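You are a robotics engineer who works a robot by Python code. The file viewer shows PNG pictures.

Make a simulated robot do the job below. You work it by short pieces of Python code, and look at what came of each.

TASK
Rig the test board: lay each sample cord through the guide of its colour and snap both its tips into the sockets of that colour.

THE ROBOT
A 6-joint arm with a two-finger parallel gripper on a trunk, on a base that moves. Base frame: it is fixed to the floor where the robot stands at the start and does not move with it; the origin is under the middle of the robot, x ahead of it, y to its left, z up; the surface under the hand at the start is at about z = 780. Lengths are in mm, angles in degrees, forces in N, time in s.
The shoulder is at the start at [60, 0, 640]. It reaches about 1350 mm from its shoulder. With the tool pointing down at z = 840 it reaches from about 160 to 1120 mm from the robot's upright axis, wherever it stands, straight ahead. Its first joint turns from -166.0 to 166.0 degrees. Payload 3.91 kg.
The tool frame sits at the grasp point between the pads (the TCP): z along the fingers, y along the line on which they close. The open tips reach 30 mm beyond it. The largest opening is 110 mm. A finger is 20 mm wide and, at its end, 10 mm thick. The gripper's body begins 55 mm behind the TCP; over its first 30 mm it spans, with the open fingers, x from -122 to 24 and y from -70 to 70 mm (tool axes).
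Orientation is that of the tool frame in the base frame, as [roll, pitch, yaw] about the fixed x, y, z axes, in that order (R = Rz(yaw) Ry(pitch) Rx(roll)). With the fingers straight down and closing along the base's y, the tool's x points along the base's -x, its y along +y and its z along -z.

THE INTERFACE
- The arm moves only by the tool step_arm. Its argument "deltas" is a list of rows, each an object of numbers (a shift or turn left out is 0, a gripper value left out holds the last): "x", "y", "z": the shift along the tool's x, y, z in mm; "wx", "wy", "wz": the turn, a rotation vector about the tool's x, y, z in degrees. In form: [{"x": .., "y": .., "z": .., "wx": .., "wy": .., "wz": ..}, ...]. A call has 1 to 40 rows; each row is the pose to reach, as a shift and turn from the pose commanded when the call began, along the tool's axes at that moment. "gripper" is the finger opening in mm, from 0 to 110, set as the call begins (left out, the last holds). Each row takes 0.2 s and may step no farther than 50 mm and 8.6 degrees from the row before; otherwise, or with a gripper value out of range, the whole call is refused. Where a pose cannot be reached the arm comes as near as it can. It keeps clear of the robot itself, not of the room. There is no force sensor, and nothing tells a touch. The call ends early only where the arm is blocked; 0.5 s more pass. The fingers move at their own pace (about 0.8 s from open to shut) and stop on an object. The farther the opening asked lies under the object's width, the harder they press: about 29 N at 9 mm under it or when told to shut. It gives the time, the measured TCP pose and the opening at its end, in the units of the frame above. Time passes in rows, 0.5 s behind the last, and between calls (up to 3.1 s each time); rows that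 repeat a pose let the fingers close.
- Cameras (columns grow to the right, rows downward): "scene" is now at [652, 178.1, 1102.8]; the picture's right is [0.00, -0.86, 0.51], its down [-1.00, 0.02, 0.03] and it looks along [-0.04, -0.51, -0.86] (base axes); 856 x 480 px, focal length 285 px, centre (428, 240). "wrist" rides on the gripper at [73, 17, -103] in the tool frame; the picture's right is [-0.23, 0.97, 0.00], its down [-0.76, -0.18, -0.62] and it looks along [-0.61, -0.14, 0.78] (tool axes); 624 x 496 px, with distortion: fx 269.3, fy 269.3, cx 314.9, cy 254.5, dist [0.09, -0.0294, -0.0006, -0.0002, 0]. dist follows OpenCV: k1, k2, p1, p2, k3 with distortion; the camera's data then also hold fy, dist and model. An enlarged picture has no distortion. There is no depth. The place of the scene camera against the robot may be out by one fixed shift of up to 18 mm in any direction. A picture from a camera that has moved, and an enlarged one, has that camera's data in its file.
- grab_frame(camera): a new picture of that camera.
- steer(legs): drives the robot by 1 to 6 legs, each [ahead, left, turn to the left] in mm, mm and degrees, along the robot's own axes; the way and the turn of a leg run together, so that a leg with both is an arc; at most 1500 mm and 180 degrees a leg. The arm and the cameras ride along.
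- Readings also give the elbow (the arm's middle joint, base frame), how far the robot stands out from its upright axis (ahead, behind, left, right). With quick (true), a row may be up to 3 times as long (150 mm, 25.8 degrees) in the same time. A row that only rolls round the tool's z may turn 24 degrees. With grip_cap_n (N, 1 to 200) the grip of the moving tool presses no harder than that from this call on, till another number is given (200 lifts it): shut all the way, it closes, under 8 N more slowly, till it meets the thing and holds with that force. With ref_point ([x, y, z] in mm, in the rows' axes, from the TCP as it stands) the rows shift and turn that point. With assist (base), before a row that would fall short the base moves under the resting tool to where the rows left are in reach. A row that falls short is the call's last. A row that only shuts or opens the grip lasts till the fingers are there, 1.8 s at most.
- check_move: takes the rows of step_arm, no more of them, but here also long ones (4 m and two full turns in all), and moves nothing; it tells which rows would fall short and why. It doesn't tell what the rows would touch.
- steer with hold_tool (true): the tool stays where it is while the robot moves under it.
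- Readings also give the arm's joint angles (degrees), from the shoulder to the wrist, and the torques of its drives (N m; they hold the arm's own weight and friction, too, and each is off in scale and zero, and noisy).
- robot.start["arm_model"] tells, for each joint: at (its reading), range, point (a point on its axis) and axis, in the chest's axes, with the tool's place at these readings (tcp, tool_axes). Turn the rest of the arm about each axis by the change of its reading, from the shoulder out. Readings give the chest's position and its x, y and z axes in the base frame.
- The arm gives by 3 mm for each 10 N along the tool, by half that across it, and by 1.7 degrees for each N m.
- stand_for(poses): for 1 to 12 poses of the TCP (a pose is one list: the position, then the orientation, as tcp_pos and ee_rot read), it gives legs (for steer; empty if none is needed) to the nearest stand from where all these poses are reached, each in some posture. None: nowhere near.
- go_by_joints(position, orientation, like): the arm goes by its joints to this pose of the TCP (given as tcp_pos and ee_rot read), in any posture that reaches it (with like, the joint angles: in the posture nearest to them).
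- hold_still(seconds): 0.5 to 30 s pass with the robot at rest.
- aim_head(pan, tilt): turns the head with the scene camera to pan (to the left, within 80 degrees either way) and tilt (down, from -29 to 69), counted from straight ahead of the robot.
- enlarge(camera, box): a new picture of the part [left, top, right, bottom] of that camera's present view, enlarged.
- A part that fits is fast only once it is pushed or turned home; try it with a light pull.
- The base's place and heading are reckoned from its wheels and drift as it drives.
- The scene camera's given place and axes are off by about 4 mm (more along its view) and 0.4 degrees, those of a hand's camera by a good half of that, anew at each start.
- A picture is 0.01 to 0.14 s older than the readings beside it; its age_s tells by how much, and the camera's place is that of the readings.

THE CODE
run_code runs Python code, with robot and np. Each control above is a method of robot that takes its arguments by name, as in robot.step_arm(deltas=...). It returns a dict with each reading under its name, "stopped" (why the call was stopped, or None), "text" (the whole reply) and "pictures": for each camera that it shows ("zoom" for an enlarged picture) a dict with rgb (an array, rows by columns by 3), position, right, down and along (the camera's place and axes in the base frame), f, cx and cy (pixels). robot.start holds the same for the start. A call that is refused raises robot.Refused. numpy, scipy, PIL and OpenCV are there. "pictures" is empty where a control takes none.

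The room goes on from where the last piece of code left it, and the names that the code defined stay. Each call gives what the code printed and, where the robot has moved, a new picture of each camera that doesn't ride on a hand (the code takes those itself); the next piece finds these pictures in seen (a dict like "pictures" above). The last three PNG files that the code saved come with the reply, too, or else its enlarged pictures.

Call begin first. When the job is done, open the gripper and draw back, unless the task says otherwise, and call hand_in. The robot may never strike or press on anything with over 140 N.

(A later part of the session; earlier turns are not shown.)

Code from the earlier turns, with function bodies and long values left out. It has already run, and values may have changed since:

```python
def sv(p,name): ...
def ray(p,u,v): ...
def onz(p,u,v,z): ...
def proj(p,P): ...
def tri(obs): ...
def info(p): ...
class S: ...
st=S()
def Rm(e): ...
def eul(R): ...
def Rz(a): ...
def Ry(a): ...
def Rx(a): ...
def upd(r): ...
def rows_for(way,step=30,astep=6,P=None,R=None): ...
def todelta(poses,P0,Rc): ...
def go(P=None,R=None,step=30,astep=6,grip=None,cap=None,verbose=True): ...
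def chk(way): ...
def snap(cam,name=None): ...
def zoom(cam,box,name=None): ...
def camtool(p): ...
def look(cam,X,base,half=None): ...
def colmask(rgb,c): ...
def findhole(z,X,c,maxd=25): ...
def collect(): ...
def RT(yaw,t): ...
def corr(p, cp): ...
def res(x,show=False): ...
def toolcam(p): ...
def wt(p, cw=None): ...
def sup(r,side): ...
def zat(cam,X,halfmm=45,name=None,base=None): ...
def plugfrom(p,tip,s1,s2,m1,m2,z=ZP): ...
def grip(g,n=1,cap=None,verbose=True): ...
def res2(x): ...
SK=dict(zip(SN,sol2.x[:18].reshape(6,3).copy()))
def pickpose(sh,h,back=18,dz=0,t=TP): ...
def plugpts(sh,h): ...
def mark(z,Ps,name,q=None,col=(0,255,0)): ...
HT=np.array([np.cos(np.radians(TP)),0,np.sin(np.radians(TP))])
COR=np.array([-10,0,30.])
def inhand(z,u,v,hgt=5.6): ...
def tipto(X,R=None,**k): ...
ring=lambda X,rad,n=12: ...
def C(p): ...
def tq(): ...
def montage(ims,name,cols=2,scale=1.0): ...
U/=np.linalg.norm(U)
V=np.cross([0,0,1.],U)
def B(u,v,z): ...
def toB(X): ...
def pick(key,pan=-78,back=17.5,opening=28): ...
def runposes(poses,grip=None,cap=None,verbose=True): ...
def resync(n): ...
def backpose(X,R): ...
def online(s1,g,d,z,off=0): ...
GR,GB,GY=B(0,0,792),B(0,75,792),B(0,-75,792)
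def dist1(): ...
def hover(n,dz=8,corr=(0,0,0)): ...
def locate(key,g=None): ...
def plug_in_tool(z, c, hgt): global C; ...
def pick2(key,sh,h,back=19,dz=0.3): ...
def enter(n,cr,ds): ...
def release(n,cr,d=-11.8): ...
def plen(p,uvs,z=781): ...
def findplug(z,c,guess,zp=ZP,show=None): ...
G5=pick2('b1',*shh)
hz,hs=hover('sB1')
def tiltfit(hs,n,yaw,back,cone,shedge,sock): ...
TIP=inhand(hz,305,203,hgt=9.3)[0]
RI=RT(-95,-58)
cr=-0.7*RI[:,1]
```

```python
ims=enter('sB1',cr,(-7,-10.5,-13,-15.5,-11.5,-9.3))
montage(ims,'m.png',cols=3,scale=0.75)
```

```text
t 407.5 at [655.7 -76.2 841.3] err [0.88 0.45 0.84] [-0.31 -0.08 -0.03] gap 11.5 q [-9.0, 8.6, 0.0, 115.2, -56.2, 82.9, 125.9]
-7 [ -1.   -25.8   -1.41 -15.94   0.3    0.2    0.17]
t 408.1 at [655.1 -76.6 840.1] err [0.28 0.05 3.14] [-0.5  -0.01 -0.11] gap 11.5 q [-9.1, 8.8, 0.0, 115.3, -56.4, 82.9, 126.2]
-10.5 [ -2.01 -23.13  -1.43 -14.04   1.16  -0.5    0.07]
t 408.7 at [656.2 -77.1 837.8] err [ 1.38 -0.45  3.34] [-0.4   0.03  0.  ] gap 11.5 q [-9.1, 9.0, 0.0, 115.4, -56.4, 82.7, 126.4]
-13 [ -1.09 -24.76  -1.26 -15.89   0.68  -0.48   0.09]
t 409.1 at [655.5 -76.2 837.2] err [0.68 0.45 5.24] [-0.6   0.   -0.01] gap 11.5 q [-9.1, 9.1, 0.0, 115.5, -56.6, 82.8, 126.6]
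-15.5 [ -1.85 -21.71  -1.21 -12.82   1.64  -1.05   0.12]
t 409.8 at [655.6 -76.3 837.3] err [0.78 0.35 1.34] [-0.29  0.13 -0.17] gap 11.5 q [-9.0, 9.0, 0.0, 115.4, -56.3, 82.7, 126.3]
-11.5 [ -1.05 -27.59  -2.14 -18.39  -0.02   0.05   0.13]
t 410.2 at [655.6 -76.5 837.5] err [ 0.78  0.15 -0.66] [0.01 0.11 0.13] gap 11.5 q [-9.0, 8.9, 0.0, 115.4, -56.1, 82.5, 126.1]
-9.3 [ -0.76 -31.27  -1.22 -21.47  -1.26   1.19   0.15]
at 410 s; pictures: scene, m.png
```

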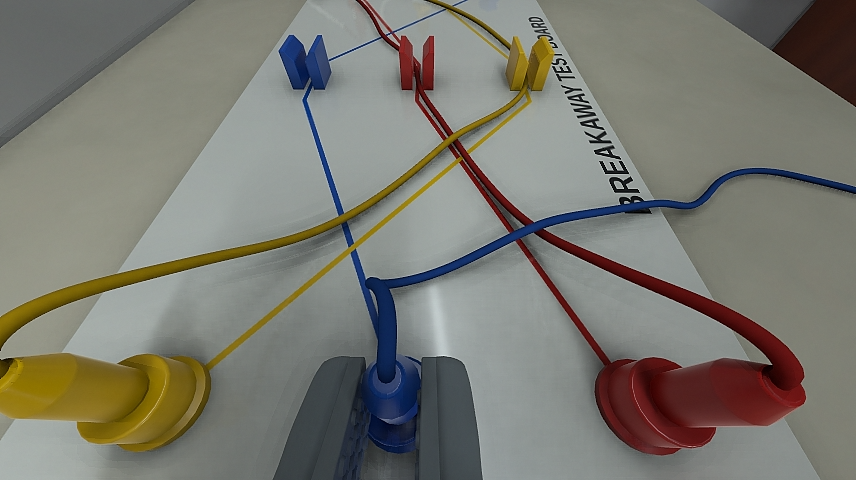

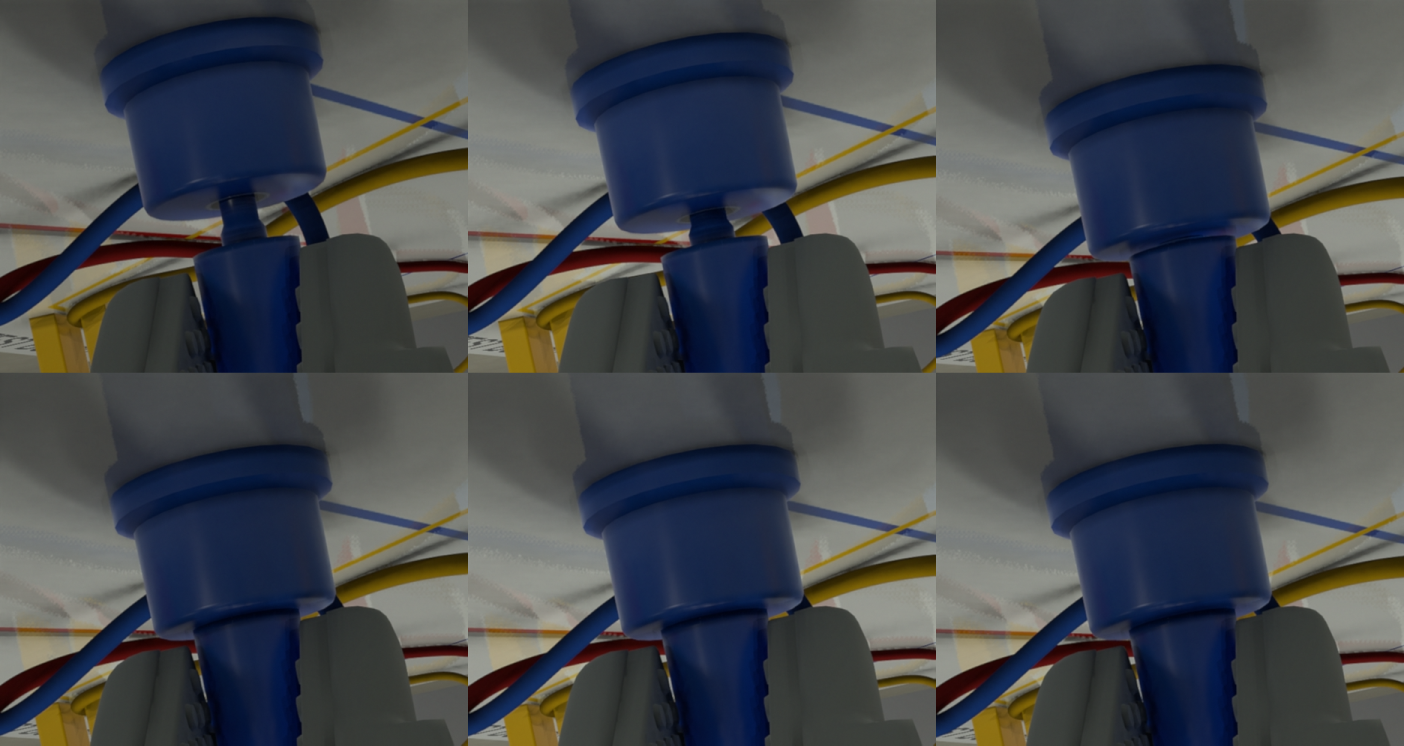

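```python
release('sB1',cr,-10.8)
go([420,-100,1060],RT(0,0))
```

```text
t 410.6 at [655.5 -76.7 837.7] err [ 0.68 -0.05  1.04] [ 0.3   0.03 -0.08] gap 11.5 q [-8.9, 8.7, 0.0, 115.5, -55.9, 82.3, 126.1]
[  0.14 -29.78  -1.58 -19.87  -1.08   1.28   0.13]
t 411.4 at [655.3 -76.3 837.5] err [0.48 0.35 0.84] [ 0.21  0.09 -0.07] gap 27.8 q [-9.0, 8.8, 0.0, 115.5, -56.0, 82.4, 126.1]
t 412.5 at [658.5 -39.3 861.6] err [ 0.35 -0.66  1.09] [0.2  0.04 0.02] gap 27.8 q [-12.3, 8.5, 0.0, 113.0, -54.1, 86.3, 125.5]
t 415.0 at [657.7 -38.2 971.1] err [-0.45  0.44  0.59] [ 0.3   0.03 -0.08] gap 27.8 q [-12.3, 4.6, 0.0, 105.4, -54.0, 93.0, 116.2]
t 419.2 at [ 420.9 -100.1 1060.6] err [ 0.9 -0.1  0.6] [0.1 0.  0.1] gap 27.8 q [15.7, -21.4, 0.0, 110.1, 0.3, 91.2, -15.8]
at 419 s; pictures: scene, z1.png
```

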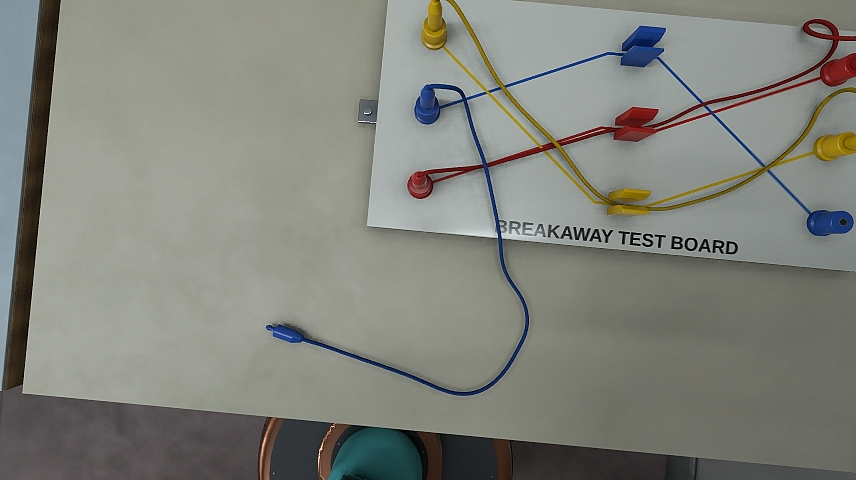

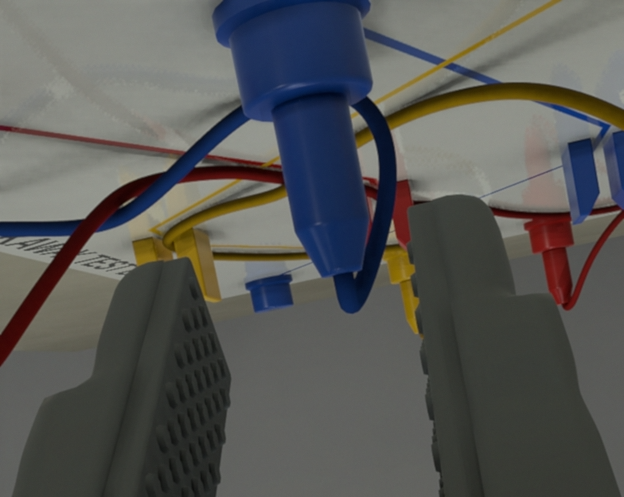

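```python
resync(3)
s=snap('scene'); g=onz(C(s),287,334,785); print(g)
locate('b2',g)
go(st.P+[70,0,40])
go(R=RT(-60,10))
shh=pick('b2',pan=-78,back=19)
resync(5)
G6=pick2('b2',*shh)
```

```text
mean err [ 0.27 -0.11  0.76  0.2   0.02  0.01]
[427.24  44.99 785.  ]
t 421.6 at [ 323.1   44.4 1060.4] err [ 0.86 -0.59 -0.36] [-0.1 -0.1  0.1] gap 27.8 q [-9.8, -31.9, 0.0, 116.4, -0.2, 95.4, 9.7]
t 423.0 at [323.8  44.6 934.6] err [ 1.56 -0.39 -0.4 ] [-0.1 -0.   0.1] gap 27.8 q [-9.8, -32.8, 0.0, 130.0, -0.2, 82.7, 9.7]
plug [432.13  55.49 784.6 ] az 70.4 fit 0.947
t 424.9 at [391.9  44.2 974.6] err [-0.34 -0.79 -0.4 ] [-0.1 -0.1  0.1] gap 27.8 q [-7.9, -25.7, 0.0, 122.0, -0.2, 83.6, 7.8]
t 427.7 at [392.6  45.6 974.5] err [ 0.36  0.61 -0.5 ] [-0.1   0.17 -0.17] gap 27.8 q [-2.3, -24.0, 0.0, 121.3, 8.7, 87.6, 61.7]
t 432.1 at [422.8  28.3 928.4] err [ 0.08 -0.8  -0.51] [-0.12 -0.04 -0.03] gap 27.8 q [14.4, -24.9, 0.0, 130.2, 36.3, 74.4, 85.2]
t 433.4 at [421.5  27.6 833.2] err [-1.22 -1.5  -0.71] [-0.03 -0.08 -0.03] gap 27.8 q [14.4, -21.7, 0.0, 138.6, 38.9, 65.3, 77.7]
[471.0, 305.0, 305.0, 305.0]
plug [432.99  56.37 785.  ] az 70.4 fit 0.927
diff [0.86 0.88 0.4 ]
mean err [ 0.09 -0.57 -0.5  -0.09 -0.01 -0.01]
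t 434.2 at [423.6  29.6 816. ] err [0.45 0.06 0.79] [-0.19  0.07  0.03] gap 27.8 q [14.2, -20.8, 0.0, 139.9, 39.6, 63.4, 76.3]
[ -0.23  -1.8   -0.93 -20.87   0.82   0.29   0.12]
plug [20.28  0.99  0.1 ] az 0.2 fit 0.92
corr [-0.5   1.54 -0.  ]
t 434.9 at [422.9  30.5 811.1] err [ 0.15 -0.27 -0.11] [-0.19  0.07  0.03] gap 27.8 q [13.9, -20.7, 0.0, 140.3, 39.7, 62.8, 76.2]
[  0.07  -2.47  -1.38 -20.39   0.8    0.28   0.12]
t 435.3 at [423.6  29.7 809.3] err [ 0.85 -1.07  0.09] [-0.19  0.07  0.03] gap 27.8 q [14.0, -20.6, 0.0, 140.4, 39.8, 62.8, 75.9]
[ 0.83  0.93  0.58  1.73 -0.52 -0.31 -0.12]
plug [18.92  0.27  6.4 ] az 0.3 fit 0.908
t 436.0 at [423.7  29.7 809.3] err [ 0.95 -1.07  0.09] [-0.09  0.03 -0.07] gap 11.9 q [14.0, -20.6, 0.0, 140.4, 39.8, 62.8, 76.0]
[-0.32  0.76 -0.41  1.69 -0.24  0.    0.11]
t 437.4 at [422.5  30.8 848.6] err [-0.25  0.03 -0.61] [-0.09  0.03 -0.07] gap 11.8 q [14.0, -22.5, 0.0, 137.2, 38.3, 66.7, 79.5]
at 437 s; pictures: scene, z2.png, z1.png, m.png
```

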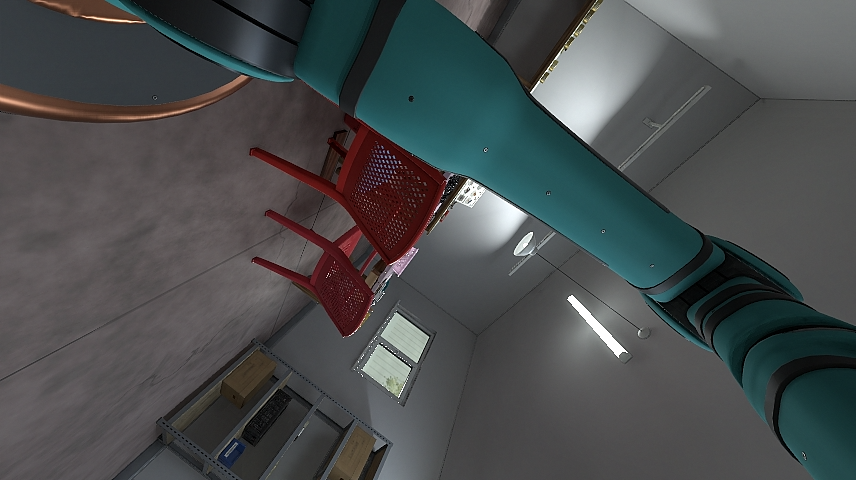

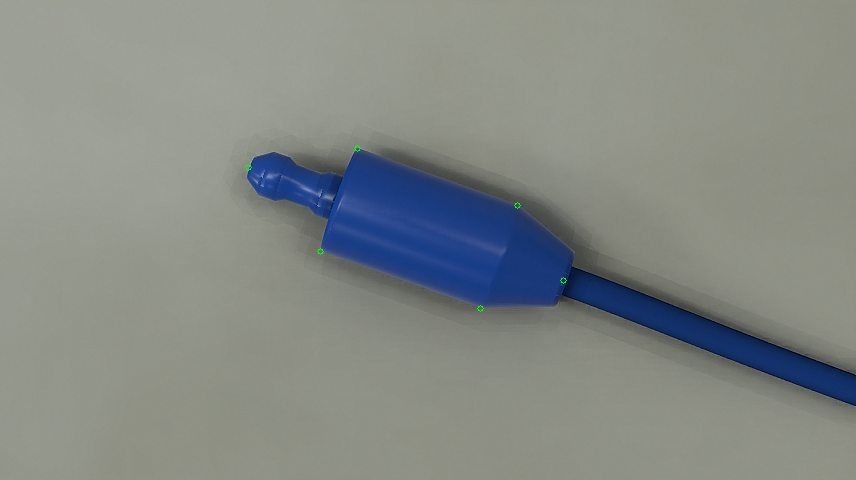

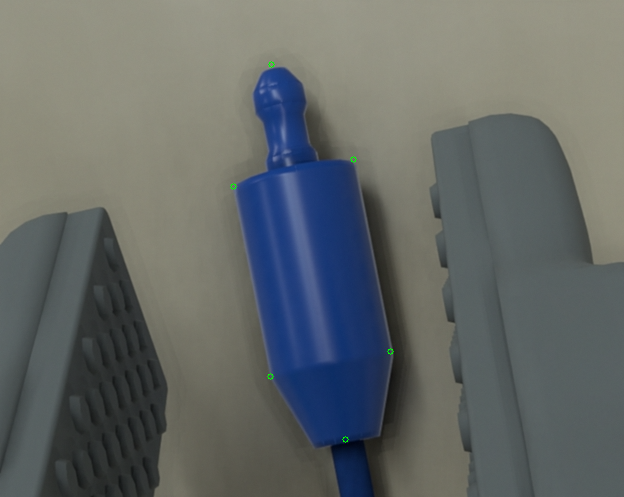

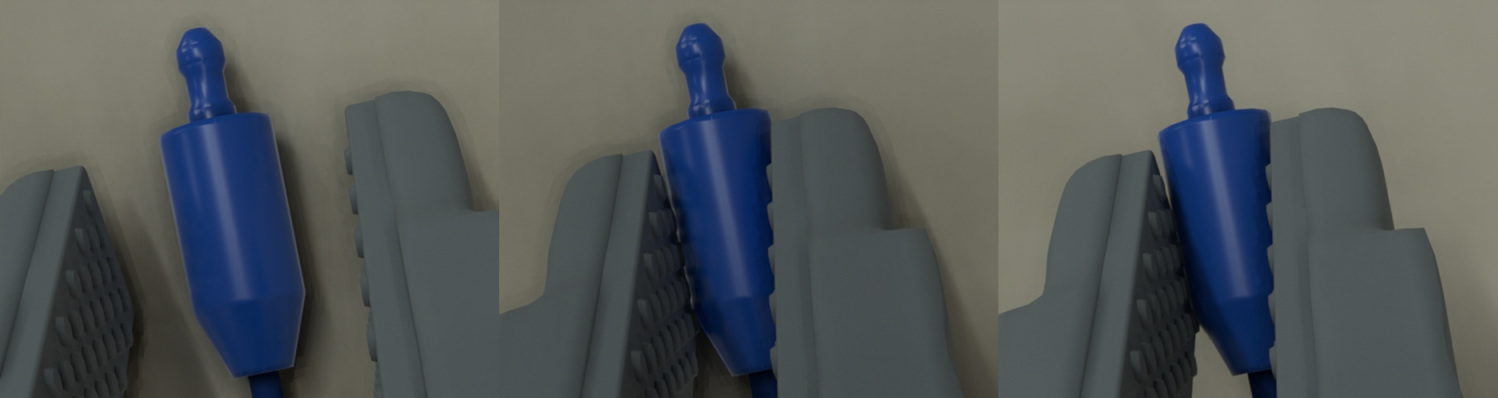

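```python
TIP=inhand(G6,248,31,hgt=7.2)[0]; TIP[1]=0; print(TIP,(TIP-COR)@HT); BACK=TIP-39.3*HT
top1=SK['sB1']+[0,0,28]
go(st.P+[10,-50,120],step=25)
robot.aim_head(pan=0,tilt=22)
way=[backpose([450,-160,1110],RT(-75,5)),backpose([520,-210,1260],RT(-25,-20)),backpose(online(SK['sB1'],GB,130,1310),RT(15,-30)),backpose(online(SK['sB1'],GB,250,1275),RT(40,-38))]
t=chk(way); print(t); assert 'every' in t
ims=[]
for wp in way:
    go(*wp,step=16,astep=4); print(dist1()); ims.append(snap('scene'))
montage(ims,'m.png',scale=0.8)
```

```text
[18.55  0.   41.2 ] 29.81639285005036
t 439.1 at [432.7 -19.1 968.9] err [-0.05  0.13 -0.31] [-0.09  0.03  0.03] gap 11.8 q [21.3, -22.9, 0.0, 124.6, 35.3, 81.4, 81.9]
every row is in reach
t 444.3 at [ 446.9 -149.6 1128.6] err [-0.   -1.15 -1.18] [-0.07 -0.12 -0.21] gap 11.8 q [23.0, -15.5, 0.0, 98.6, 4.0, 99.7, 52.6]
345.063936804247
t 449.0 at [ 501.9 -201.4 1272.7] err [-0.7   0.49 -0.17] [ 0.04  0.09 -0.2 ] gap 11.9 q [24.4, -12.3, 0.0, 81.5, -0.4, 90.7, 0.8]
456.20827586737755
t 453.2 at [ 667.3 -231.3 1318.4] err [ 0.24 -0.71 -0.94] [ 0.22 -0.15  0.  ] gap 11.9 q [27.0, 4.0, 0.0, 61.3, 19.7, 91.2, -37.4]
489.61456828949787
t 455.7 at [ 701.1 -355.1 1281.2] err [-0.71  0.14 -0.11] [ 0.06  0.05 -0.24] gap 11.9 q [38.8, 15.4, 0.0, 52.7, 37.9, 100.3, -67.7]
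503.49237954216596
at 456 s; pictures: scene, m.png
```

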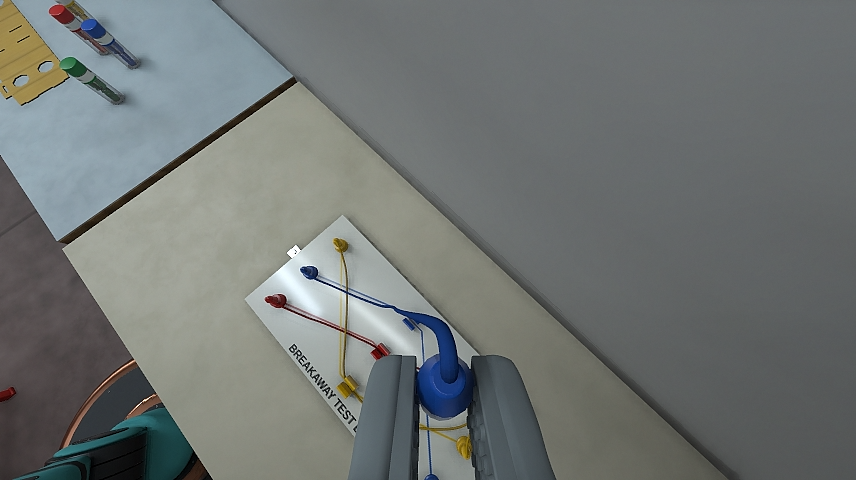

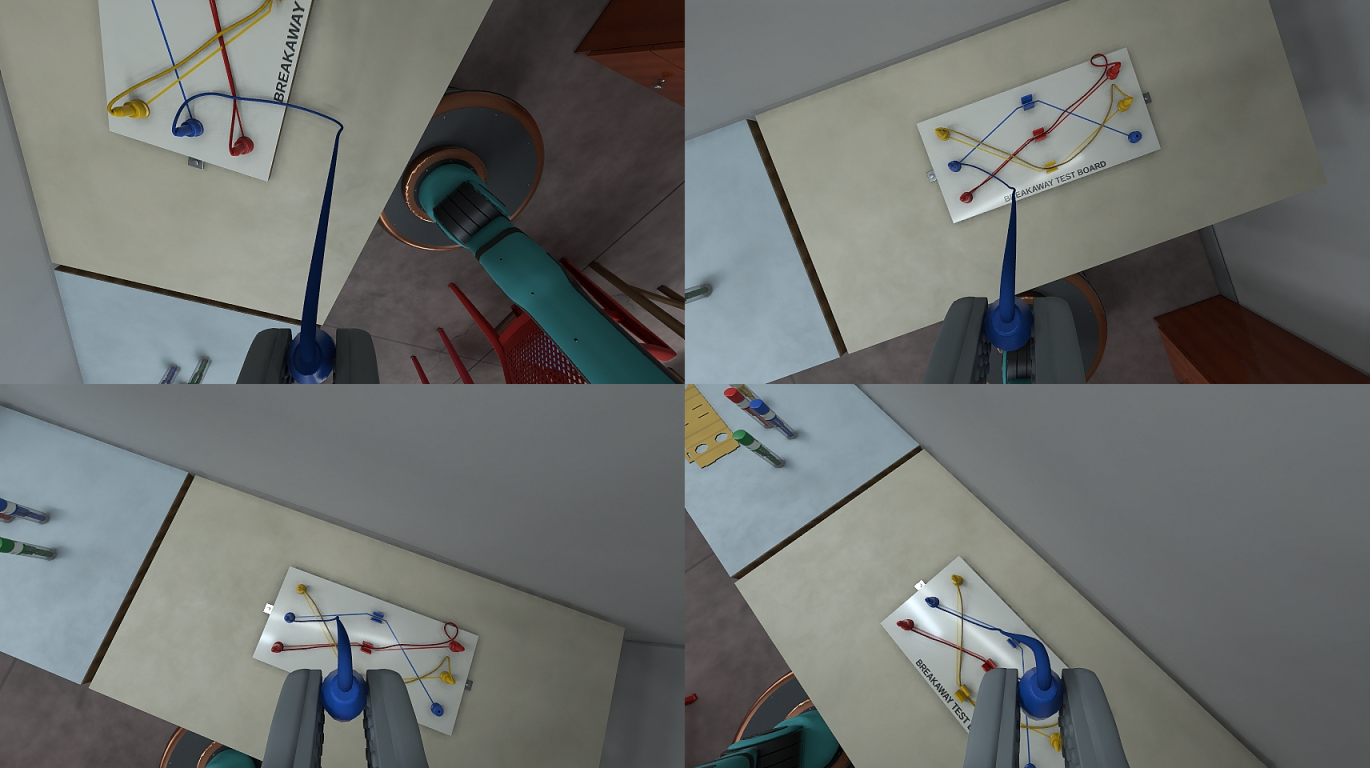

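```python
robot.aim_head(pan=0,tilt=14)
gb=B(-2,75,792)
ims=[]
for d,zz,R in((330,1215,RT(48,-40)),(390,1160,RT(52,-42)),(450,1070,RT(56,-45)),(470,1005,RT(60,-48))):
    r=go(*backpose(online(SK['sB1'],gb,d,zz),R),step=10,astep=3)
    robot.hold_still(seconds=1.0); print(dist1(),r['stands out'])
    ims.append(zat('scene',B(-10,70,805),90))
montage(ims,'m.png',cols=2,scale=0.8)
```

```text
t 459.5 at [ 726.4 -435.2 1220.4] err [ 0.62 -0.64 -0.13] [-0.03 -0.18 -0.13] gap 11.9 q [42.8, 22.9, 0.0, 49.1, 41.6, 103.7, -78.8]
501.0585712993586 [790.0, 305.0, 305.0, 603.0]
t 462.9 at [ 744.4 -493.4 1164.5] err [ 1.66  0.17 -0.24] [-0.02  0.3   0.  ] gap 11.9 q [45.1, 28.8, 0.0, 46.4, 43.4, 105.7, -85.2]
505.7768426095804 [804.0, 305.0, 305.0, 672.0]
t 466.7 at [ 758.7 -551.9 1074.3] err [-1.06  0.64  0.75] [-0.17  0.11  0.1 ] gap 11.9 q [47.4, 34.2, 0.0, 48.0, 45.2, 104.8, -94.3]
506.30315814085066 [816.0, 305.0, 305.0, 743.0]
t 469.7 at [ 765.5 -573.7 1007. ] err [-0.83 -0.89 -0.35] [ 0.13  0.23 -0.1 ] gap 11.9 q [48.3, 37.1, 0.0, 50.9, 46.8, 104.6, -100.9]
498.80115930787633 [819.0, 305.0, 305.0, 776.0]
at 471 s; pictures: scene, m.png
```

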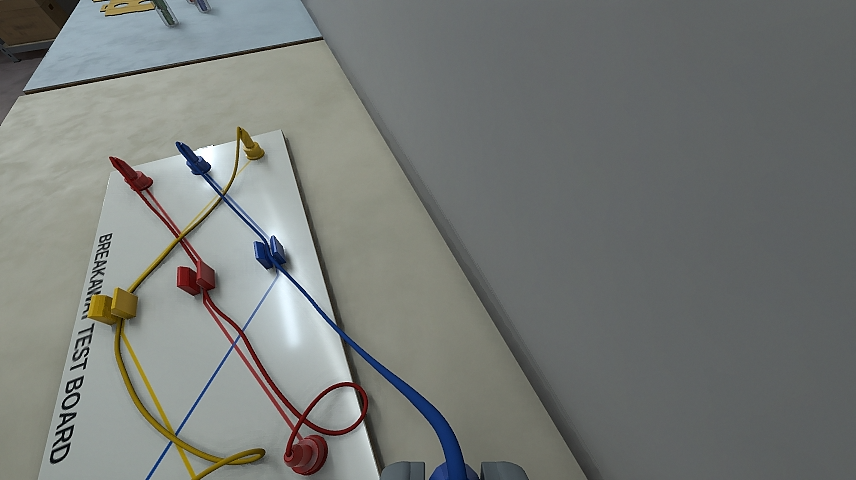

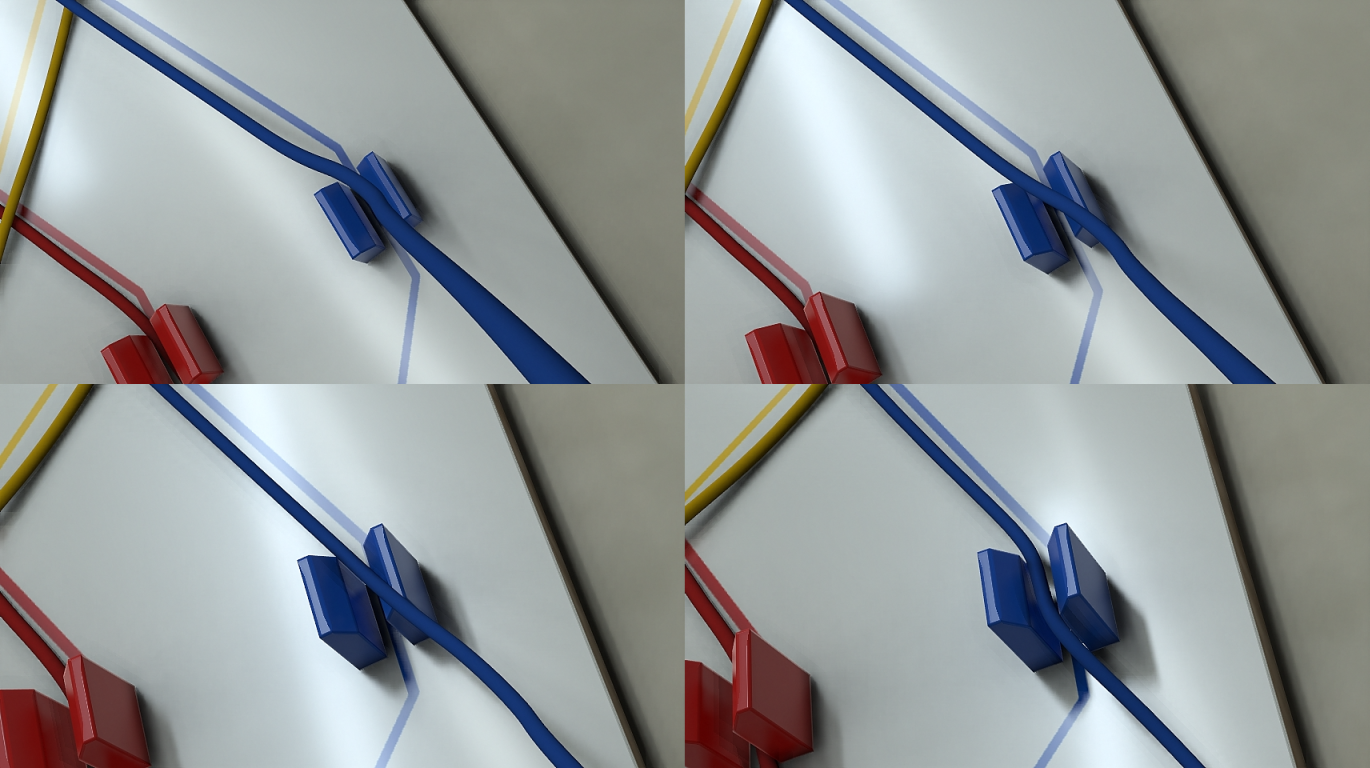

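```python
way=[backpose(B(du,75+dv,zz),R) for du,dv,zz,R in((205,45,1010,RT(58,-48)),(185,-25,1020,RT(56,-48)),(175,-100,1010,RT(55,-49)),(190,-150,965,RT(55,-52)))]
t=chk(way); print(t); assert 'every' in t
ims=[]
for wp in way:
    go(*wp,step=8,astep=3)
    robot.hold_still(seconds=0.8)
    ims.append(zat('scene',B(10,70,805),90))
montage(ims,'m.png',cols=2,scale=0.8)
for yw in (66,60,55):
    print(yw,chk([(SK['sB2']+[0,0,dz]-RT(yw,-58)@TIP,RT(yw,-58)) for dz in (80,20,-16)]))
```

```text
every row is in reach
t 472.7 at [ 724.3 -535.1 1012.5] err [ 1.38 -0.84  0.15] [ 0.04  0.06 -0.03] gap 11.9 q [48.8, 29.1, 0.0, 63.7, 46.2, 100.2, -103.6]
t 476.0 at [ 654.9 -507.3 1021.8] err [ 0.47  0.05 -0.55] [ 0.23  0.16 -0.1 ] gap 11.9 q [51.3, 21.5, 0.0, 74.6, 46.0, 98.5, -106.1]
t 479.2 at [ 580.7 -489.9 1011.8] err [ 0.36  0.28 -0.15] [-0.09  0.39  0.3 ] gap 11.9 q [55.0, 15.4, 0.0, 84.4, 45.3, 98.2, -110.9]
t 482.4 at [ 529.2 -500.9  964.9] err [ 0.08 -0.41 -0.84] [ 0.14  0.2  -0.18] gap 11.9 q [59.3, 14.6, 0.0, 91.3, 46.4, 98.1, -117.6]
66 every row is in reach
60 every row is in reach
55 every row is in reach
at 483 s; pictures: scene, m.png
```

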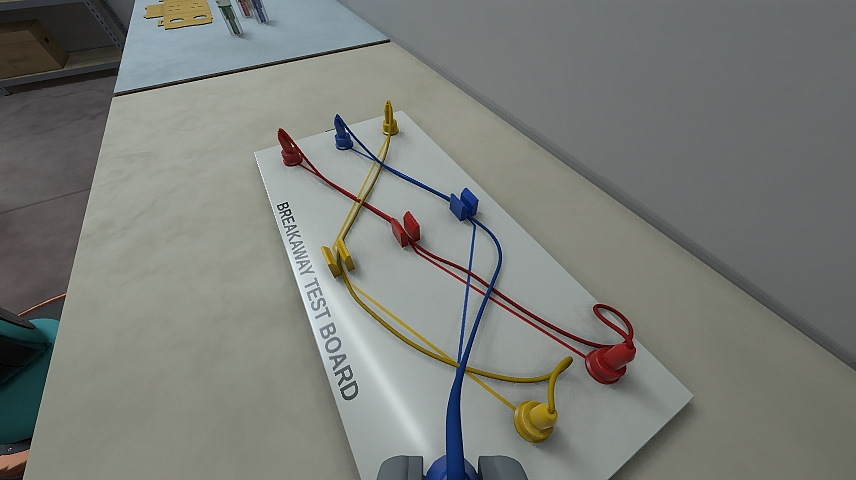

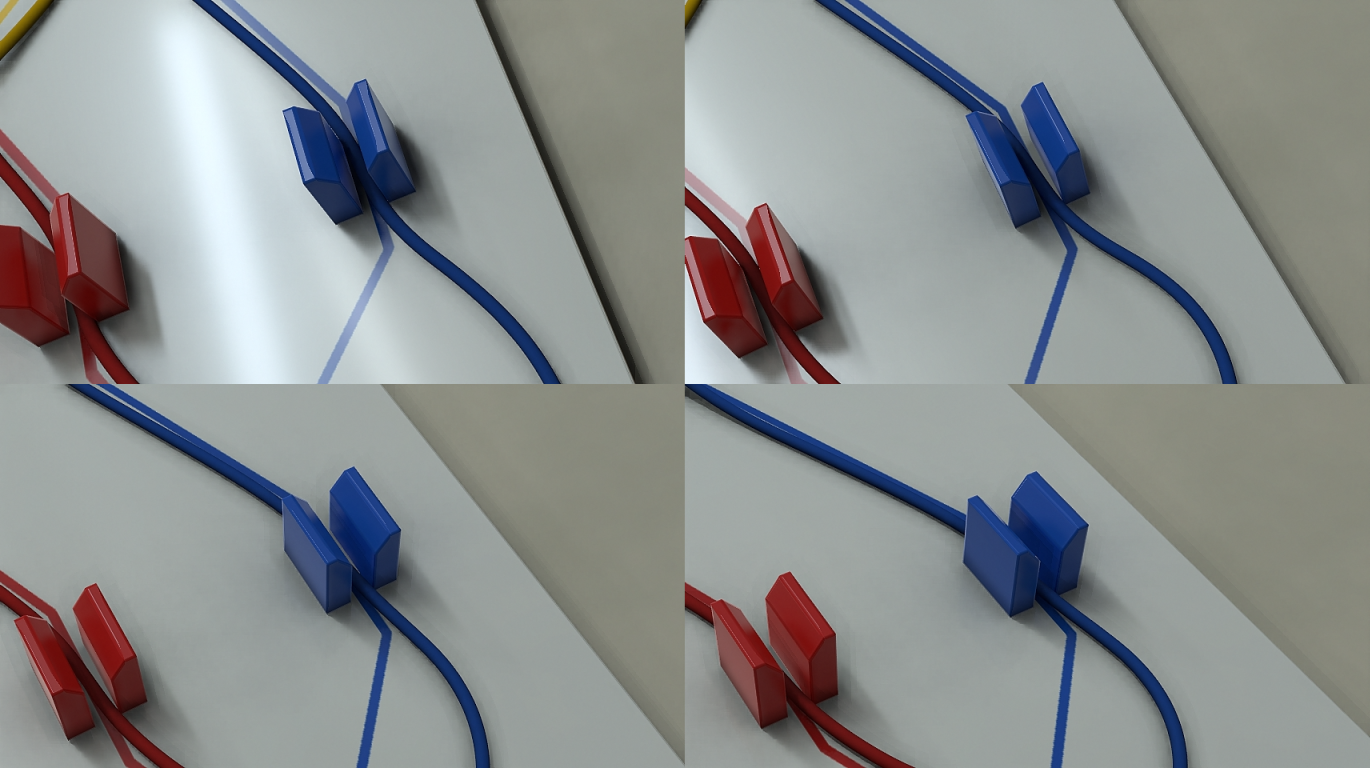

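```python
resync(6)
RI=RT(60,-55)
tipto(SK['sB2']-12*V-6*U+[0,0,75],RI,step=10,astep=3)
tipto(SK['sB2']-6*V-4*U+[0,0,28],RI,step=10)
robot.aim_head(pan=0,tilt=24)
hz,hs=hover('sB2')
```

```text
mean err [ 0.07 -0.2  -0.17  0.05  0.19 -0.  ]
t 484.6 at [ 518.5 -505.9  923.8] err [ 0.41 -1.01  0.26] [-0.09  0.05 -0.1 ] gap 11.9 q [60.2, 17.0, 0.0, 93.5, 46.1, 100.4, -124.6]
t 486.2 at [ 523.5 -508.4  876.9] err [-0.38 -0.96  0.36] [-0.06  0.1  -0.02] gap 11.9 q [59.9, 18.8, 0.0, 96.1, 45.8, 97.1, -127.6]
t 488.5 at [ 528.4 -512.6  857.4] err [-1.08 -0.61  0.86] [-0.06  0.1  -0.12] gap 11.9 q [59.7, 20.1, 0.0, 96.4, 45.7, 95.9, -128.6]
[  0.27 -39.82  -1.88 -19.97   1.13   0.86   0.16]
at 489 s; pictures: scene, z1.png, z2.png
```

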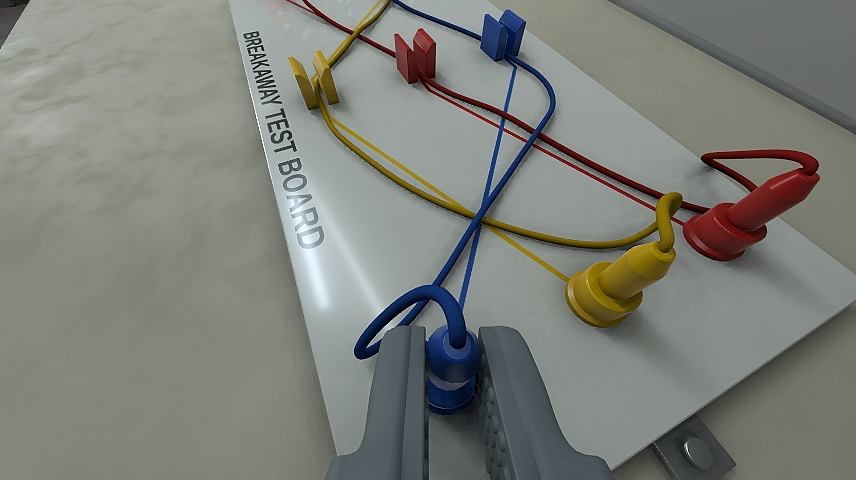

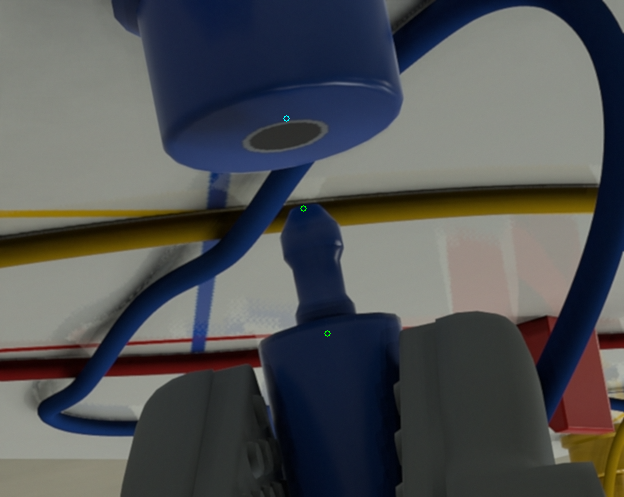

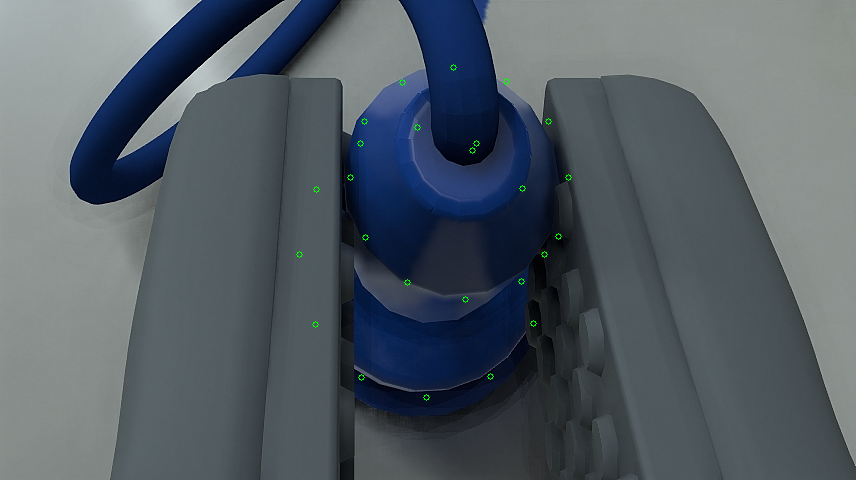

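```python
k,fw=tiltfit(hs,'sB2',60,(464,150),(455,295),(443,321),(422,390))
cr=-np.clip(k[1],-1.5,1.5)*0.8*fw-0.3*st.R[:,1]; print(cr)
montage(enter('sB2',cr,(2.5,-2.5)),'m.png')
```

```text
[[39.3  31.3  11.2 ]
 [-0.47 -0.3  -0.48]] tilt 0.10831486590075437 tip fwd of socket -0.4673679310993684
[ 0.45  0.17 -0.  ]
t 489.6 at [ 529.5 -512.8  851. ] err [-0.43 -0.99 -0.04] [-0.06  0.1  -0.12] gap 11.9 q [59.7, 20.3, 0.0, 96.7, 45.7, 95.5, -128.9]
2.5 [  0.14 -39.83  -1.43 -19.65   1.06   0.92   0.04]
t 490.3 at [ 531.1 -512.4  847.4] err [ 1.17 -0.59  1.36] [ 0.03  0.05 -0.22] gap 11.9 q [59.6, 20.5, 0.0, 96.9, 45.7, 95.3, -129.2]
-2.5 [ -0.2  -39.03  -1.51 -19.47   0.97   0.59   0.01]
at 490 s; pictures: scene, m.png
```

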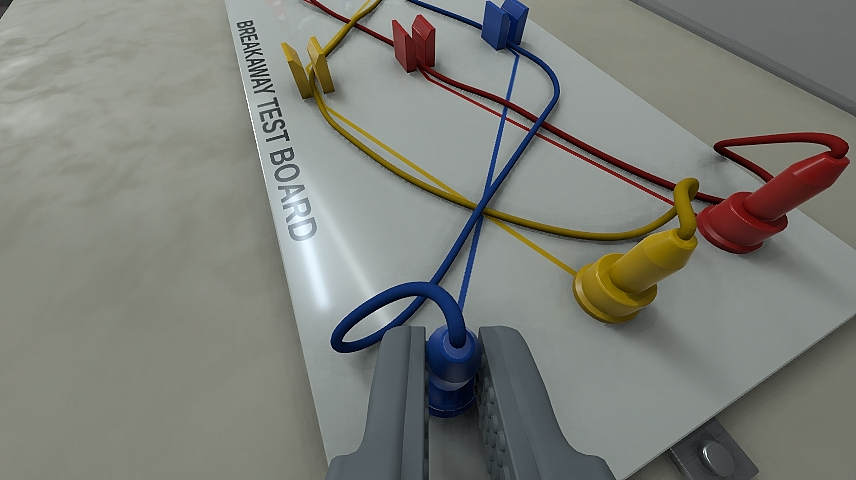

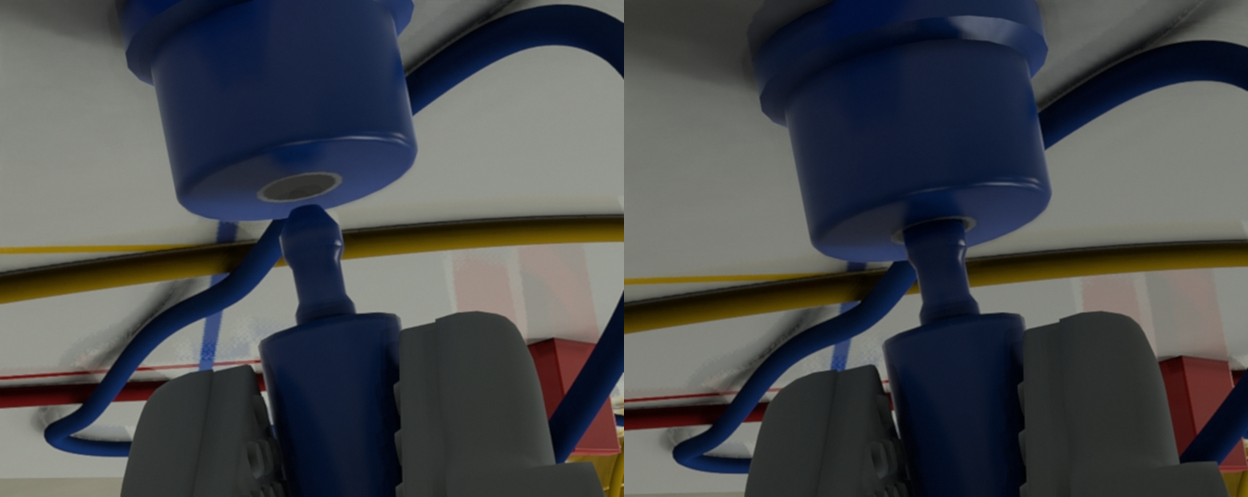

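```python
ims=enter('sB2',cr,(-7,-10.5,-13,-15.3,-11,-8.7))
montage(ims,'m.png',cols=3,scale=0.75)
```

```text
t 490.9 at [ 530.2 -513.5  843.1] err [ 0.27 -1.69  1.56] [ 0.12 -0.   -0.12] gap 11.9 q [59.7, 20.7, 0.0, 97.1, 45.8, 95.1, -129.5]
-7 [ -0.69 -36.57  -1.55 -17.29   0.45   0.01   0.11]
t 491.6 at [ 530.7 -512.5  841.7] err [ 0.77 -0.69  3.66] [ 0.37 -0.15 -0.02] gap 11.9 q [59.7, 20.9, 0.0, 97.1, 46.0, 95.2, -129.7]
-10.5 [  1.76 -34.    -1.19 -15.86  -0.22  -0.72   0.02]
t 492.1 at [ 529.9 -511.5  837.9] err [-0.03  0.31  2.36] [ 0.29 -0.1  -0.02] gap 11.9 q [59.7, 21.0, 0.0, 97.3, 45.8, 94.9, -129.9]
-13 [ -0.03 -36.27  -1.88 -16.58   0.06  -0.58   0.05]
t 492.5 at [ 529.9 -511.5  837.8] err [-0.03  0.31  4.56] [ 0.26 -0.15 -0.1 ] gap 11.9 q [59.7, 21.0, 0.0, 97.3, 45.9, 94.9, -130.0]
-15.3 [  0.99 -33.04  -0.83 -15.73  -0.68  -0.99   0.15]
t 493.1 at [ 529.9 -511.6  837.8] err [-0.03  0.21  0.26] [ 0.35 -0.   -0.05] gap 11.9 q [59.7, 21.0, 0.0, 97.3, 45.9, 95.0, -129.9]
-11 [ -0.13 -38.06  -1.4  -19.01   0.86  -0.06   0.15]
t 493.8 at [ 530.  -511.3  838.1] err [ 0.07  0.51 -1.74] [-0.14 -0.05 -0.16] gap 11.9 q [59.6, 20.8, 0.0, 97.4, 45.6, 94.6, -130.0]
-8.7 [  0.2  -43.94  -1.36 -22.12   2.01   1.21   0.2 ]
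at 494 s; pictures: scene, m.png
```

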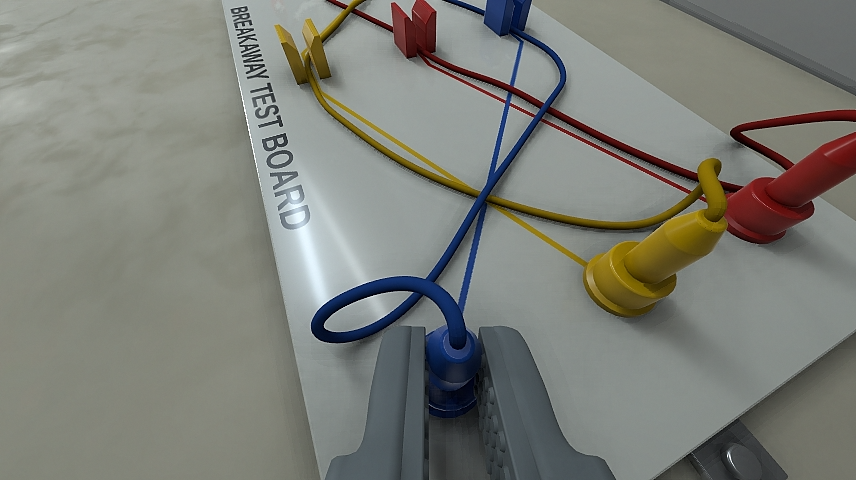

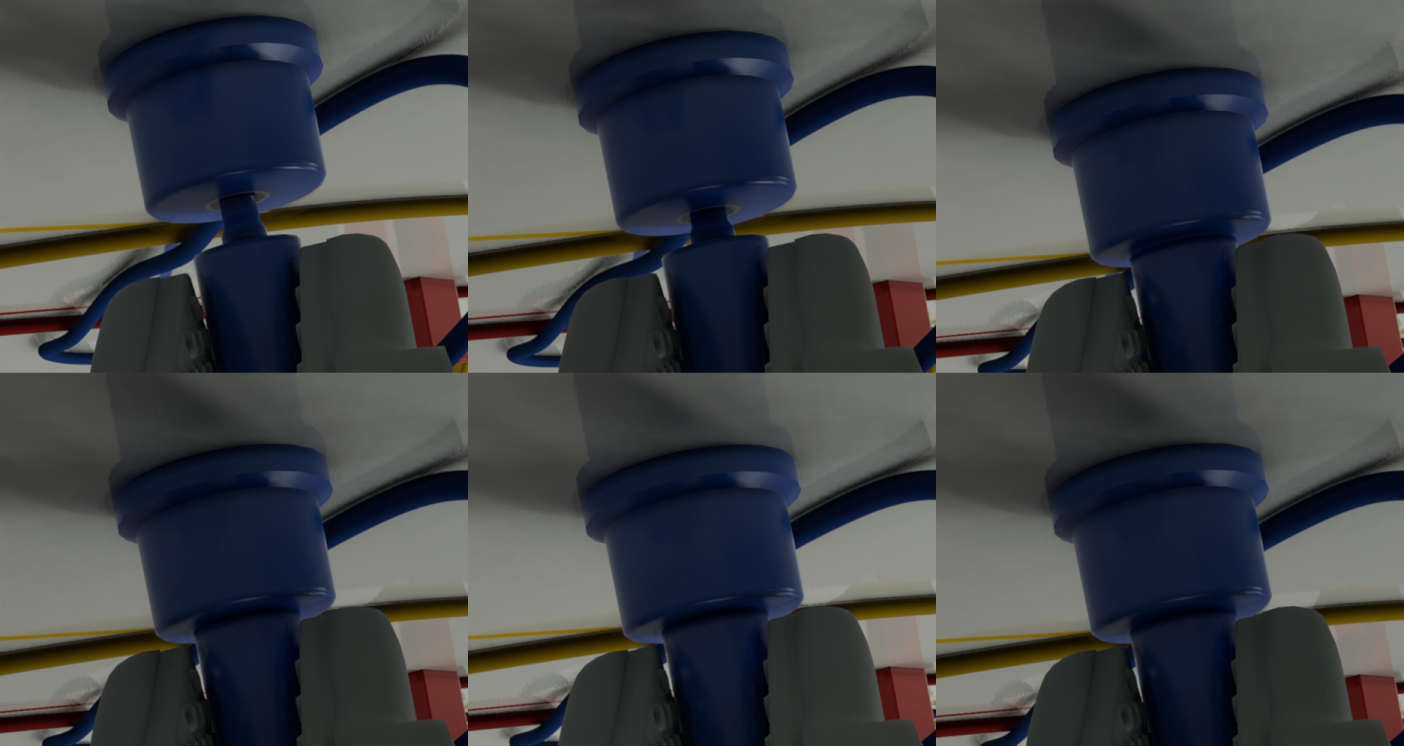

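```python
tipto(SK['sB2']+cr+np.array([0,0,-10.6]),step=2); print(tq())
grip(28,2)
go(st.P-st.R[:,2]*55,step=15)
robot.aim_head(pan=0,tilt=0)
go(st.P+[0,0,20],step=20,grip=105)
go(B(290,-30,885),RT(68,-55),step=20)
w=snap('wrist')
montage([zat('wrist',SK[n]+[0,0,5],28,base=w) for n in('sR2','sY2','sB2')],'m1.png',cols=3,scale=0.75)
go(B(260,0,985),RT(68,-50),step=20)
s=snap('scene')
montage([zat('scene',g+[0,0,10],40,base=s) for g in(GY,GR,GB)],'m2.png',cols=3,scale=0.6)
```

```text
t 494.2 at [ 529.9 -511.2  838.1] err [-0.03  0.61  0.16] [-0.17 -0.1  -0.05] gap 11.9 q [59.6, 20.7, 0.0, 97.4, 45.6, 94.6, -130.1]
[ -1.69 -43.25  -1.14 -21.36   2.04   1.34   0.03]
t 495.0 at [ 530.2 -511.4  837.9] err [ 0.27  0.41 -0.04] [-0.26 -0.05 -0.05] gap 27.8 q [59.6, 20.8, 0.0, 97.4, 45.6, 94.6, -130.0]
t 496.6 at [ 508.2 -550.5  868.8] err [ 0.8   0.33 -0.69] [-0.17 -0.1   0.05] gap 27.8 q [62.5, 21.8, 0.0, 92.4, 44.5, 99.2, -129.0]
t 498.7 at [ 508.5 -551.1  890.1] err [ 1.1  -0.27  0.61] [-0.17  0.1  -0.1 ] gap 105.2 q [62.4, 21.2, 0.0, 91.1, 44.7, 100.6, -127.4]
t 500.6 at [ 577.6 -585.4  885.1] err [-0.21 -0.06  0.1 ] [-0.14 -0.07  0.14] gap 105.2 q [58.5, 29.3, 0.0, 78.7, 43.2, 106.3, -127.6]
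t 502.3 at [ 609.2 -559.   985.5] err [-1.28 -0.72  0.5 ] [ 0.25 -0.17  0.22] gap 105.2 q [55.2, 26.5, 0.0, 71.2, 42.9, 109.2, -118.9]
at 502 s; pictures: scene, m1.png, m2.png
```

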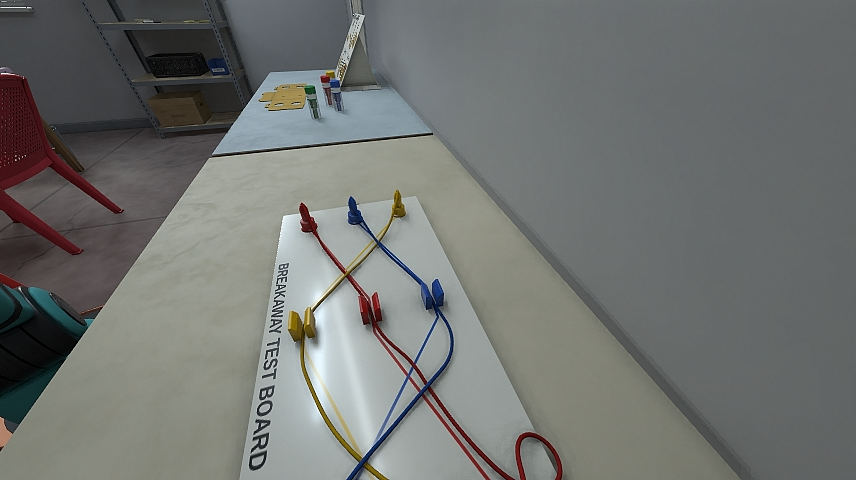

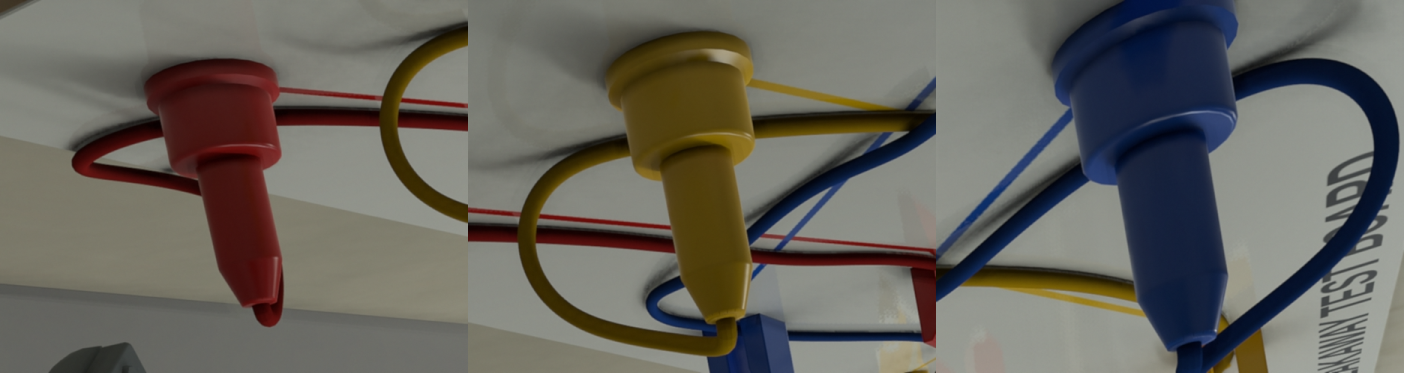

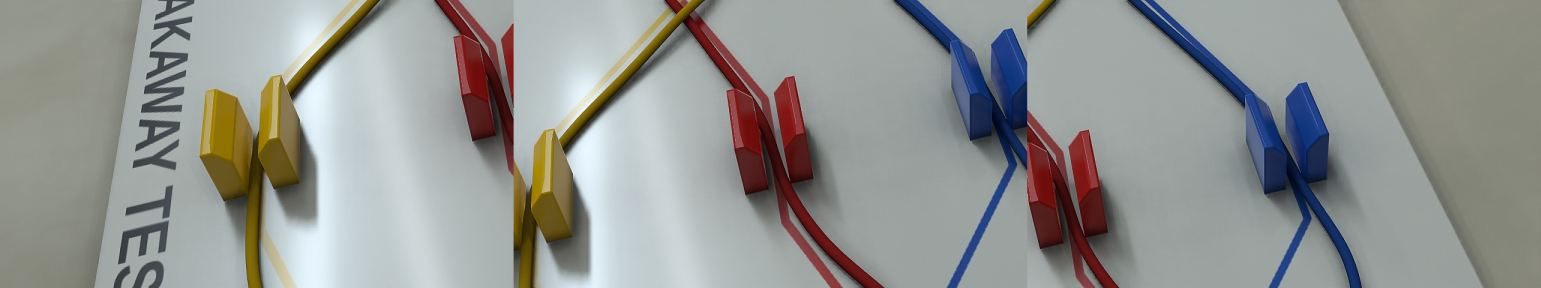

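```python
go([560,-250,1060],RT(0,0))
go(B(-300,0,1000),RT(-95,-55))
go(B(-290,0,885),step=20)
w=snap('wrist')
montage([zat('wrist',SK[n]+[0,0,5],28,base=w) for n in('sR1','sB1','sY1')],'m1.png',cols=3,scale=0.75)
go(B(-120,0,930),RT(-95,-55),step=20) if False else None
s=snap('scene')
montage([zat('scene',g+[0,0,10],40,base=s) for g in(GB,GR,GY)],'m2.png',cols=3,scale=0.6)
go(st.P+[0,0,130])
go([530,-290,1070],RT(0,0),grip=110)
r=robot.hold_still(seconds=3); print(r['text'])
```

```text
t 506.1 at [ 558.7 -251.1 1059.9] err [-1.3 -1.1 -0.1] [-0.2 -0.   0.2] gap 105.2 q [26.7, -3.8, 0.0, 95.2, -0.1, 88.2, -26.8]
t 511.1 at [663.8  -0.6 999.2] err [ 0.88  0.14 -0.8 ] [-0.1  -0.05 -0.12] gap 105.2 q [-15.1, 5.1, 0.0, 101.0, -50.8, 96.5, 115.0]
t 512.8 at [661.6 -13.2 885.4] err [-0.39 -2.51  0.4 ] [-0.1  -0.05 -0.12] gap 105.2 q [-14.2, 7.9, 0.0, 109.9, -50.8, 88.4, 123.7]
t 514.4 at [ 661.3  -11.5 1015. ] err [-0.69 -0.81  0.  ] [-0.1   0.01 -0.2 ] gap 105.2 q [-14.2, 4.3, 0.0, 100.2, -51.2, 96.8, 113.2]
t 519.2 at [ 529.7 -290.5 1070.1] err [-0.3 -0.5  0.1] [-0.  -0.2 -0.1] gap 109.8 q [31.8, -4.4, 0.0, 94.8, 0.0, 89.2, -31.8]
time: 522.2
tcp_pos: [529.8, -290.4, 1070.1]
ee_rot: [-180.0, 0.2, 179.9]
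finger_gap: 109.8
joint angles: [31.8, -4.4, 0.0, 94.8, 0.0, 89.2, -31.8]
joint torques: [0.8, -18.99, -1.46, -21.85, 0.23, -0.01, 0.1]
elbow: [62.8, 0.5, 1234.2]
robot x, y, heading: [-1.6, 1.6, -0.0]
stands out: [656.0, 305.0, 305.0, 360.0]
chest position: [61.6, 0.7, 639.8]
chest axes: [[1.0, 0.0, -0.0024], [0.0, 1.0, 0.0009], [0.0024, -0.0009, 1.0]]
head pan, tilt: [0.1, 0.0]
at 522 s; pictures: scene, m1.png, m2.png
```

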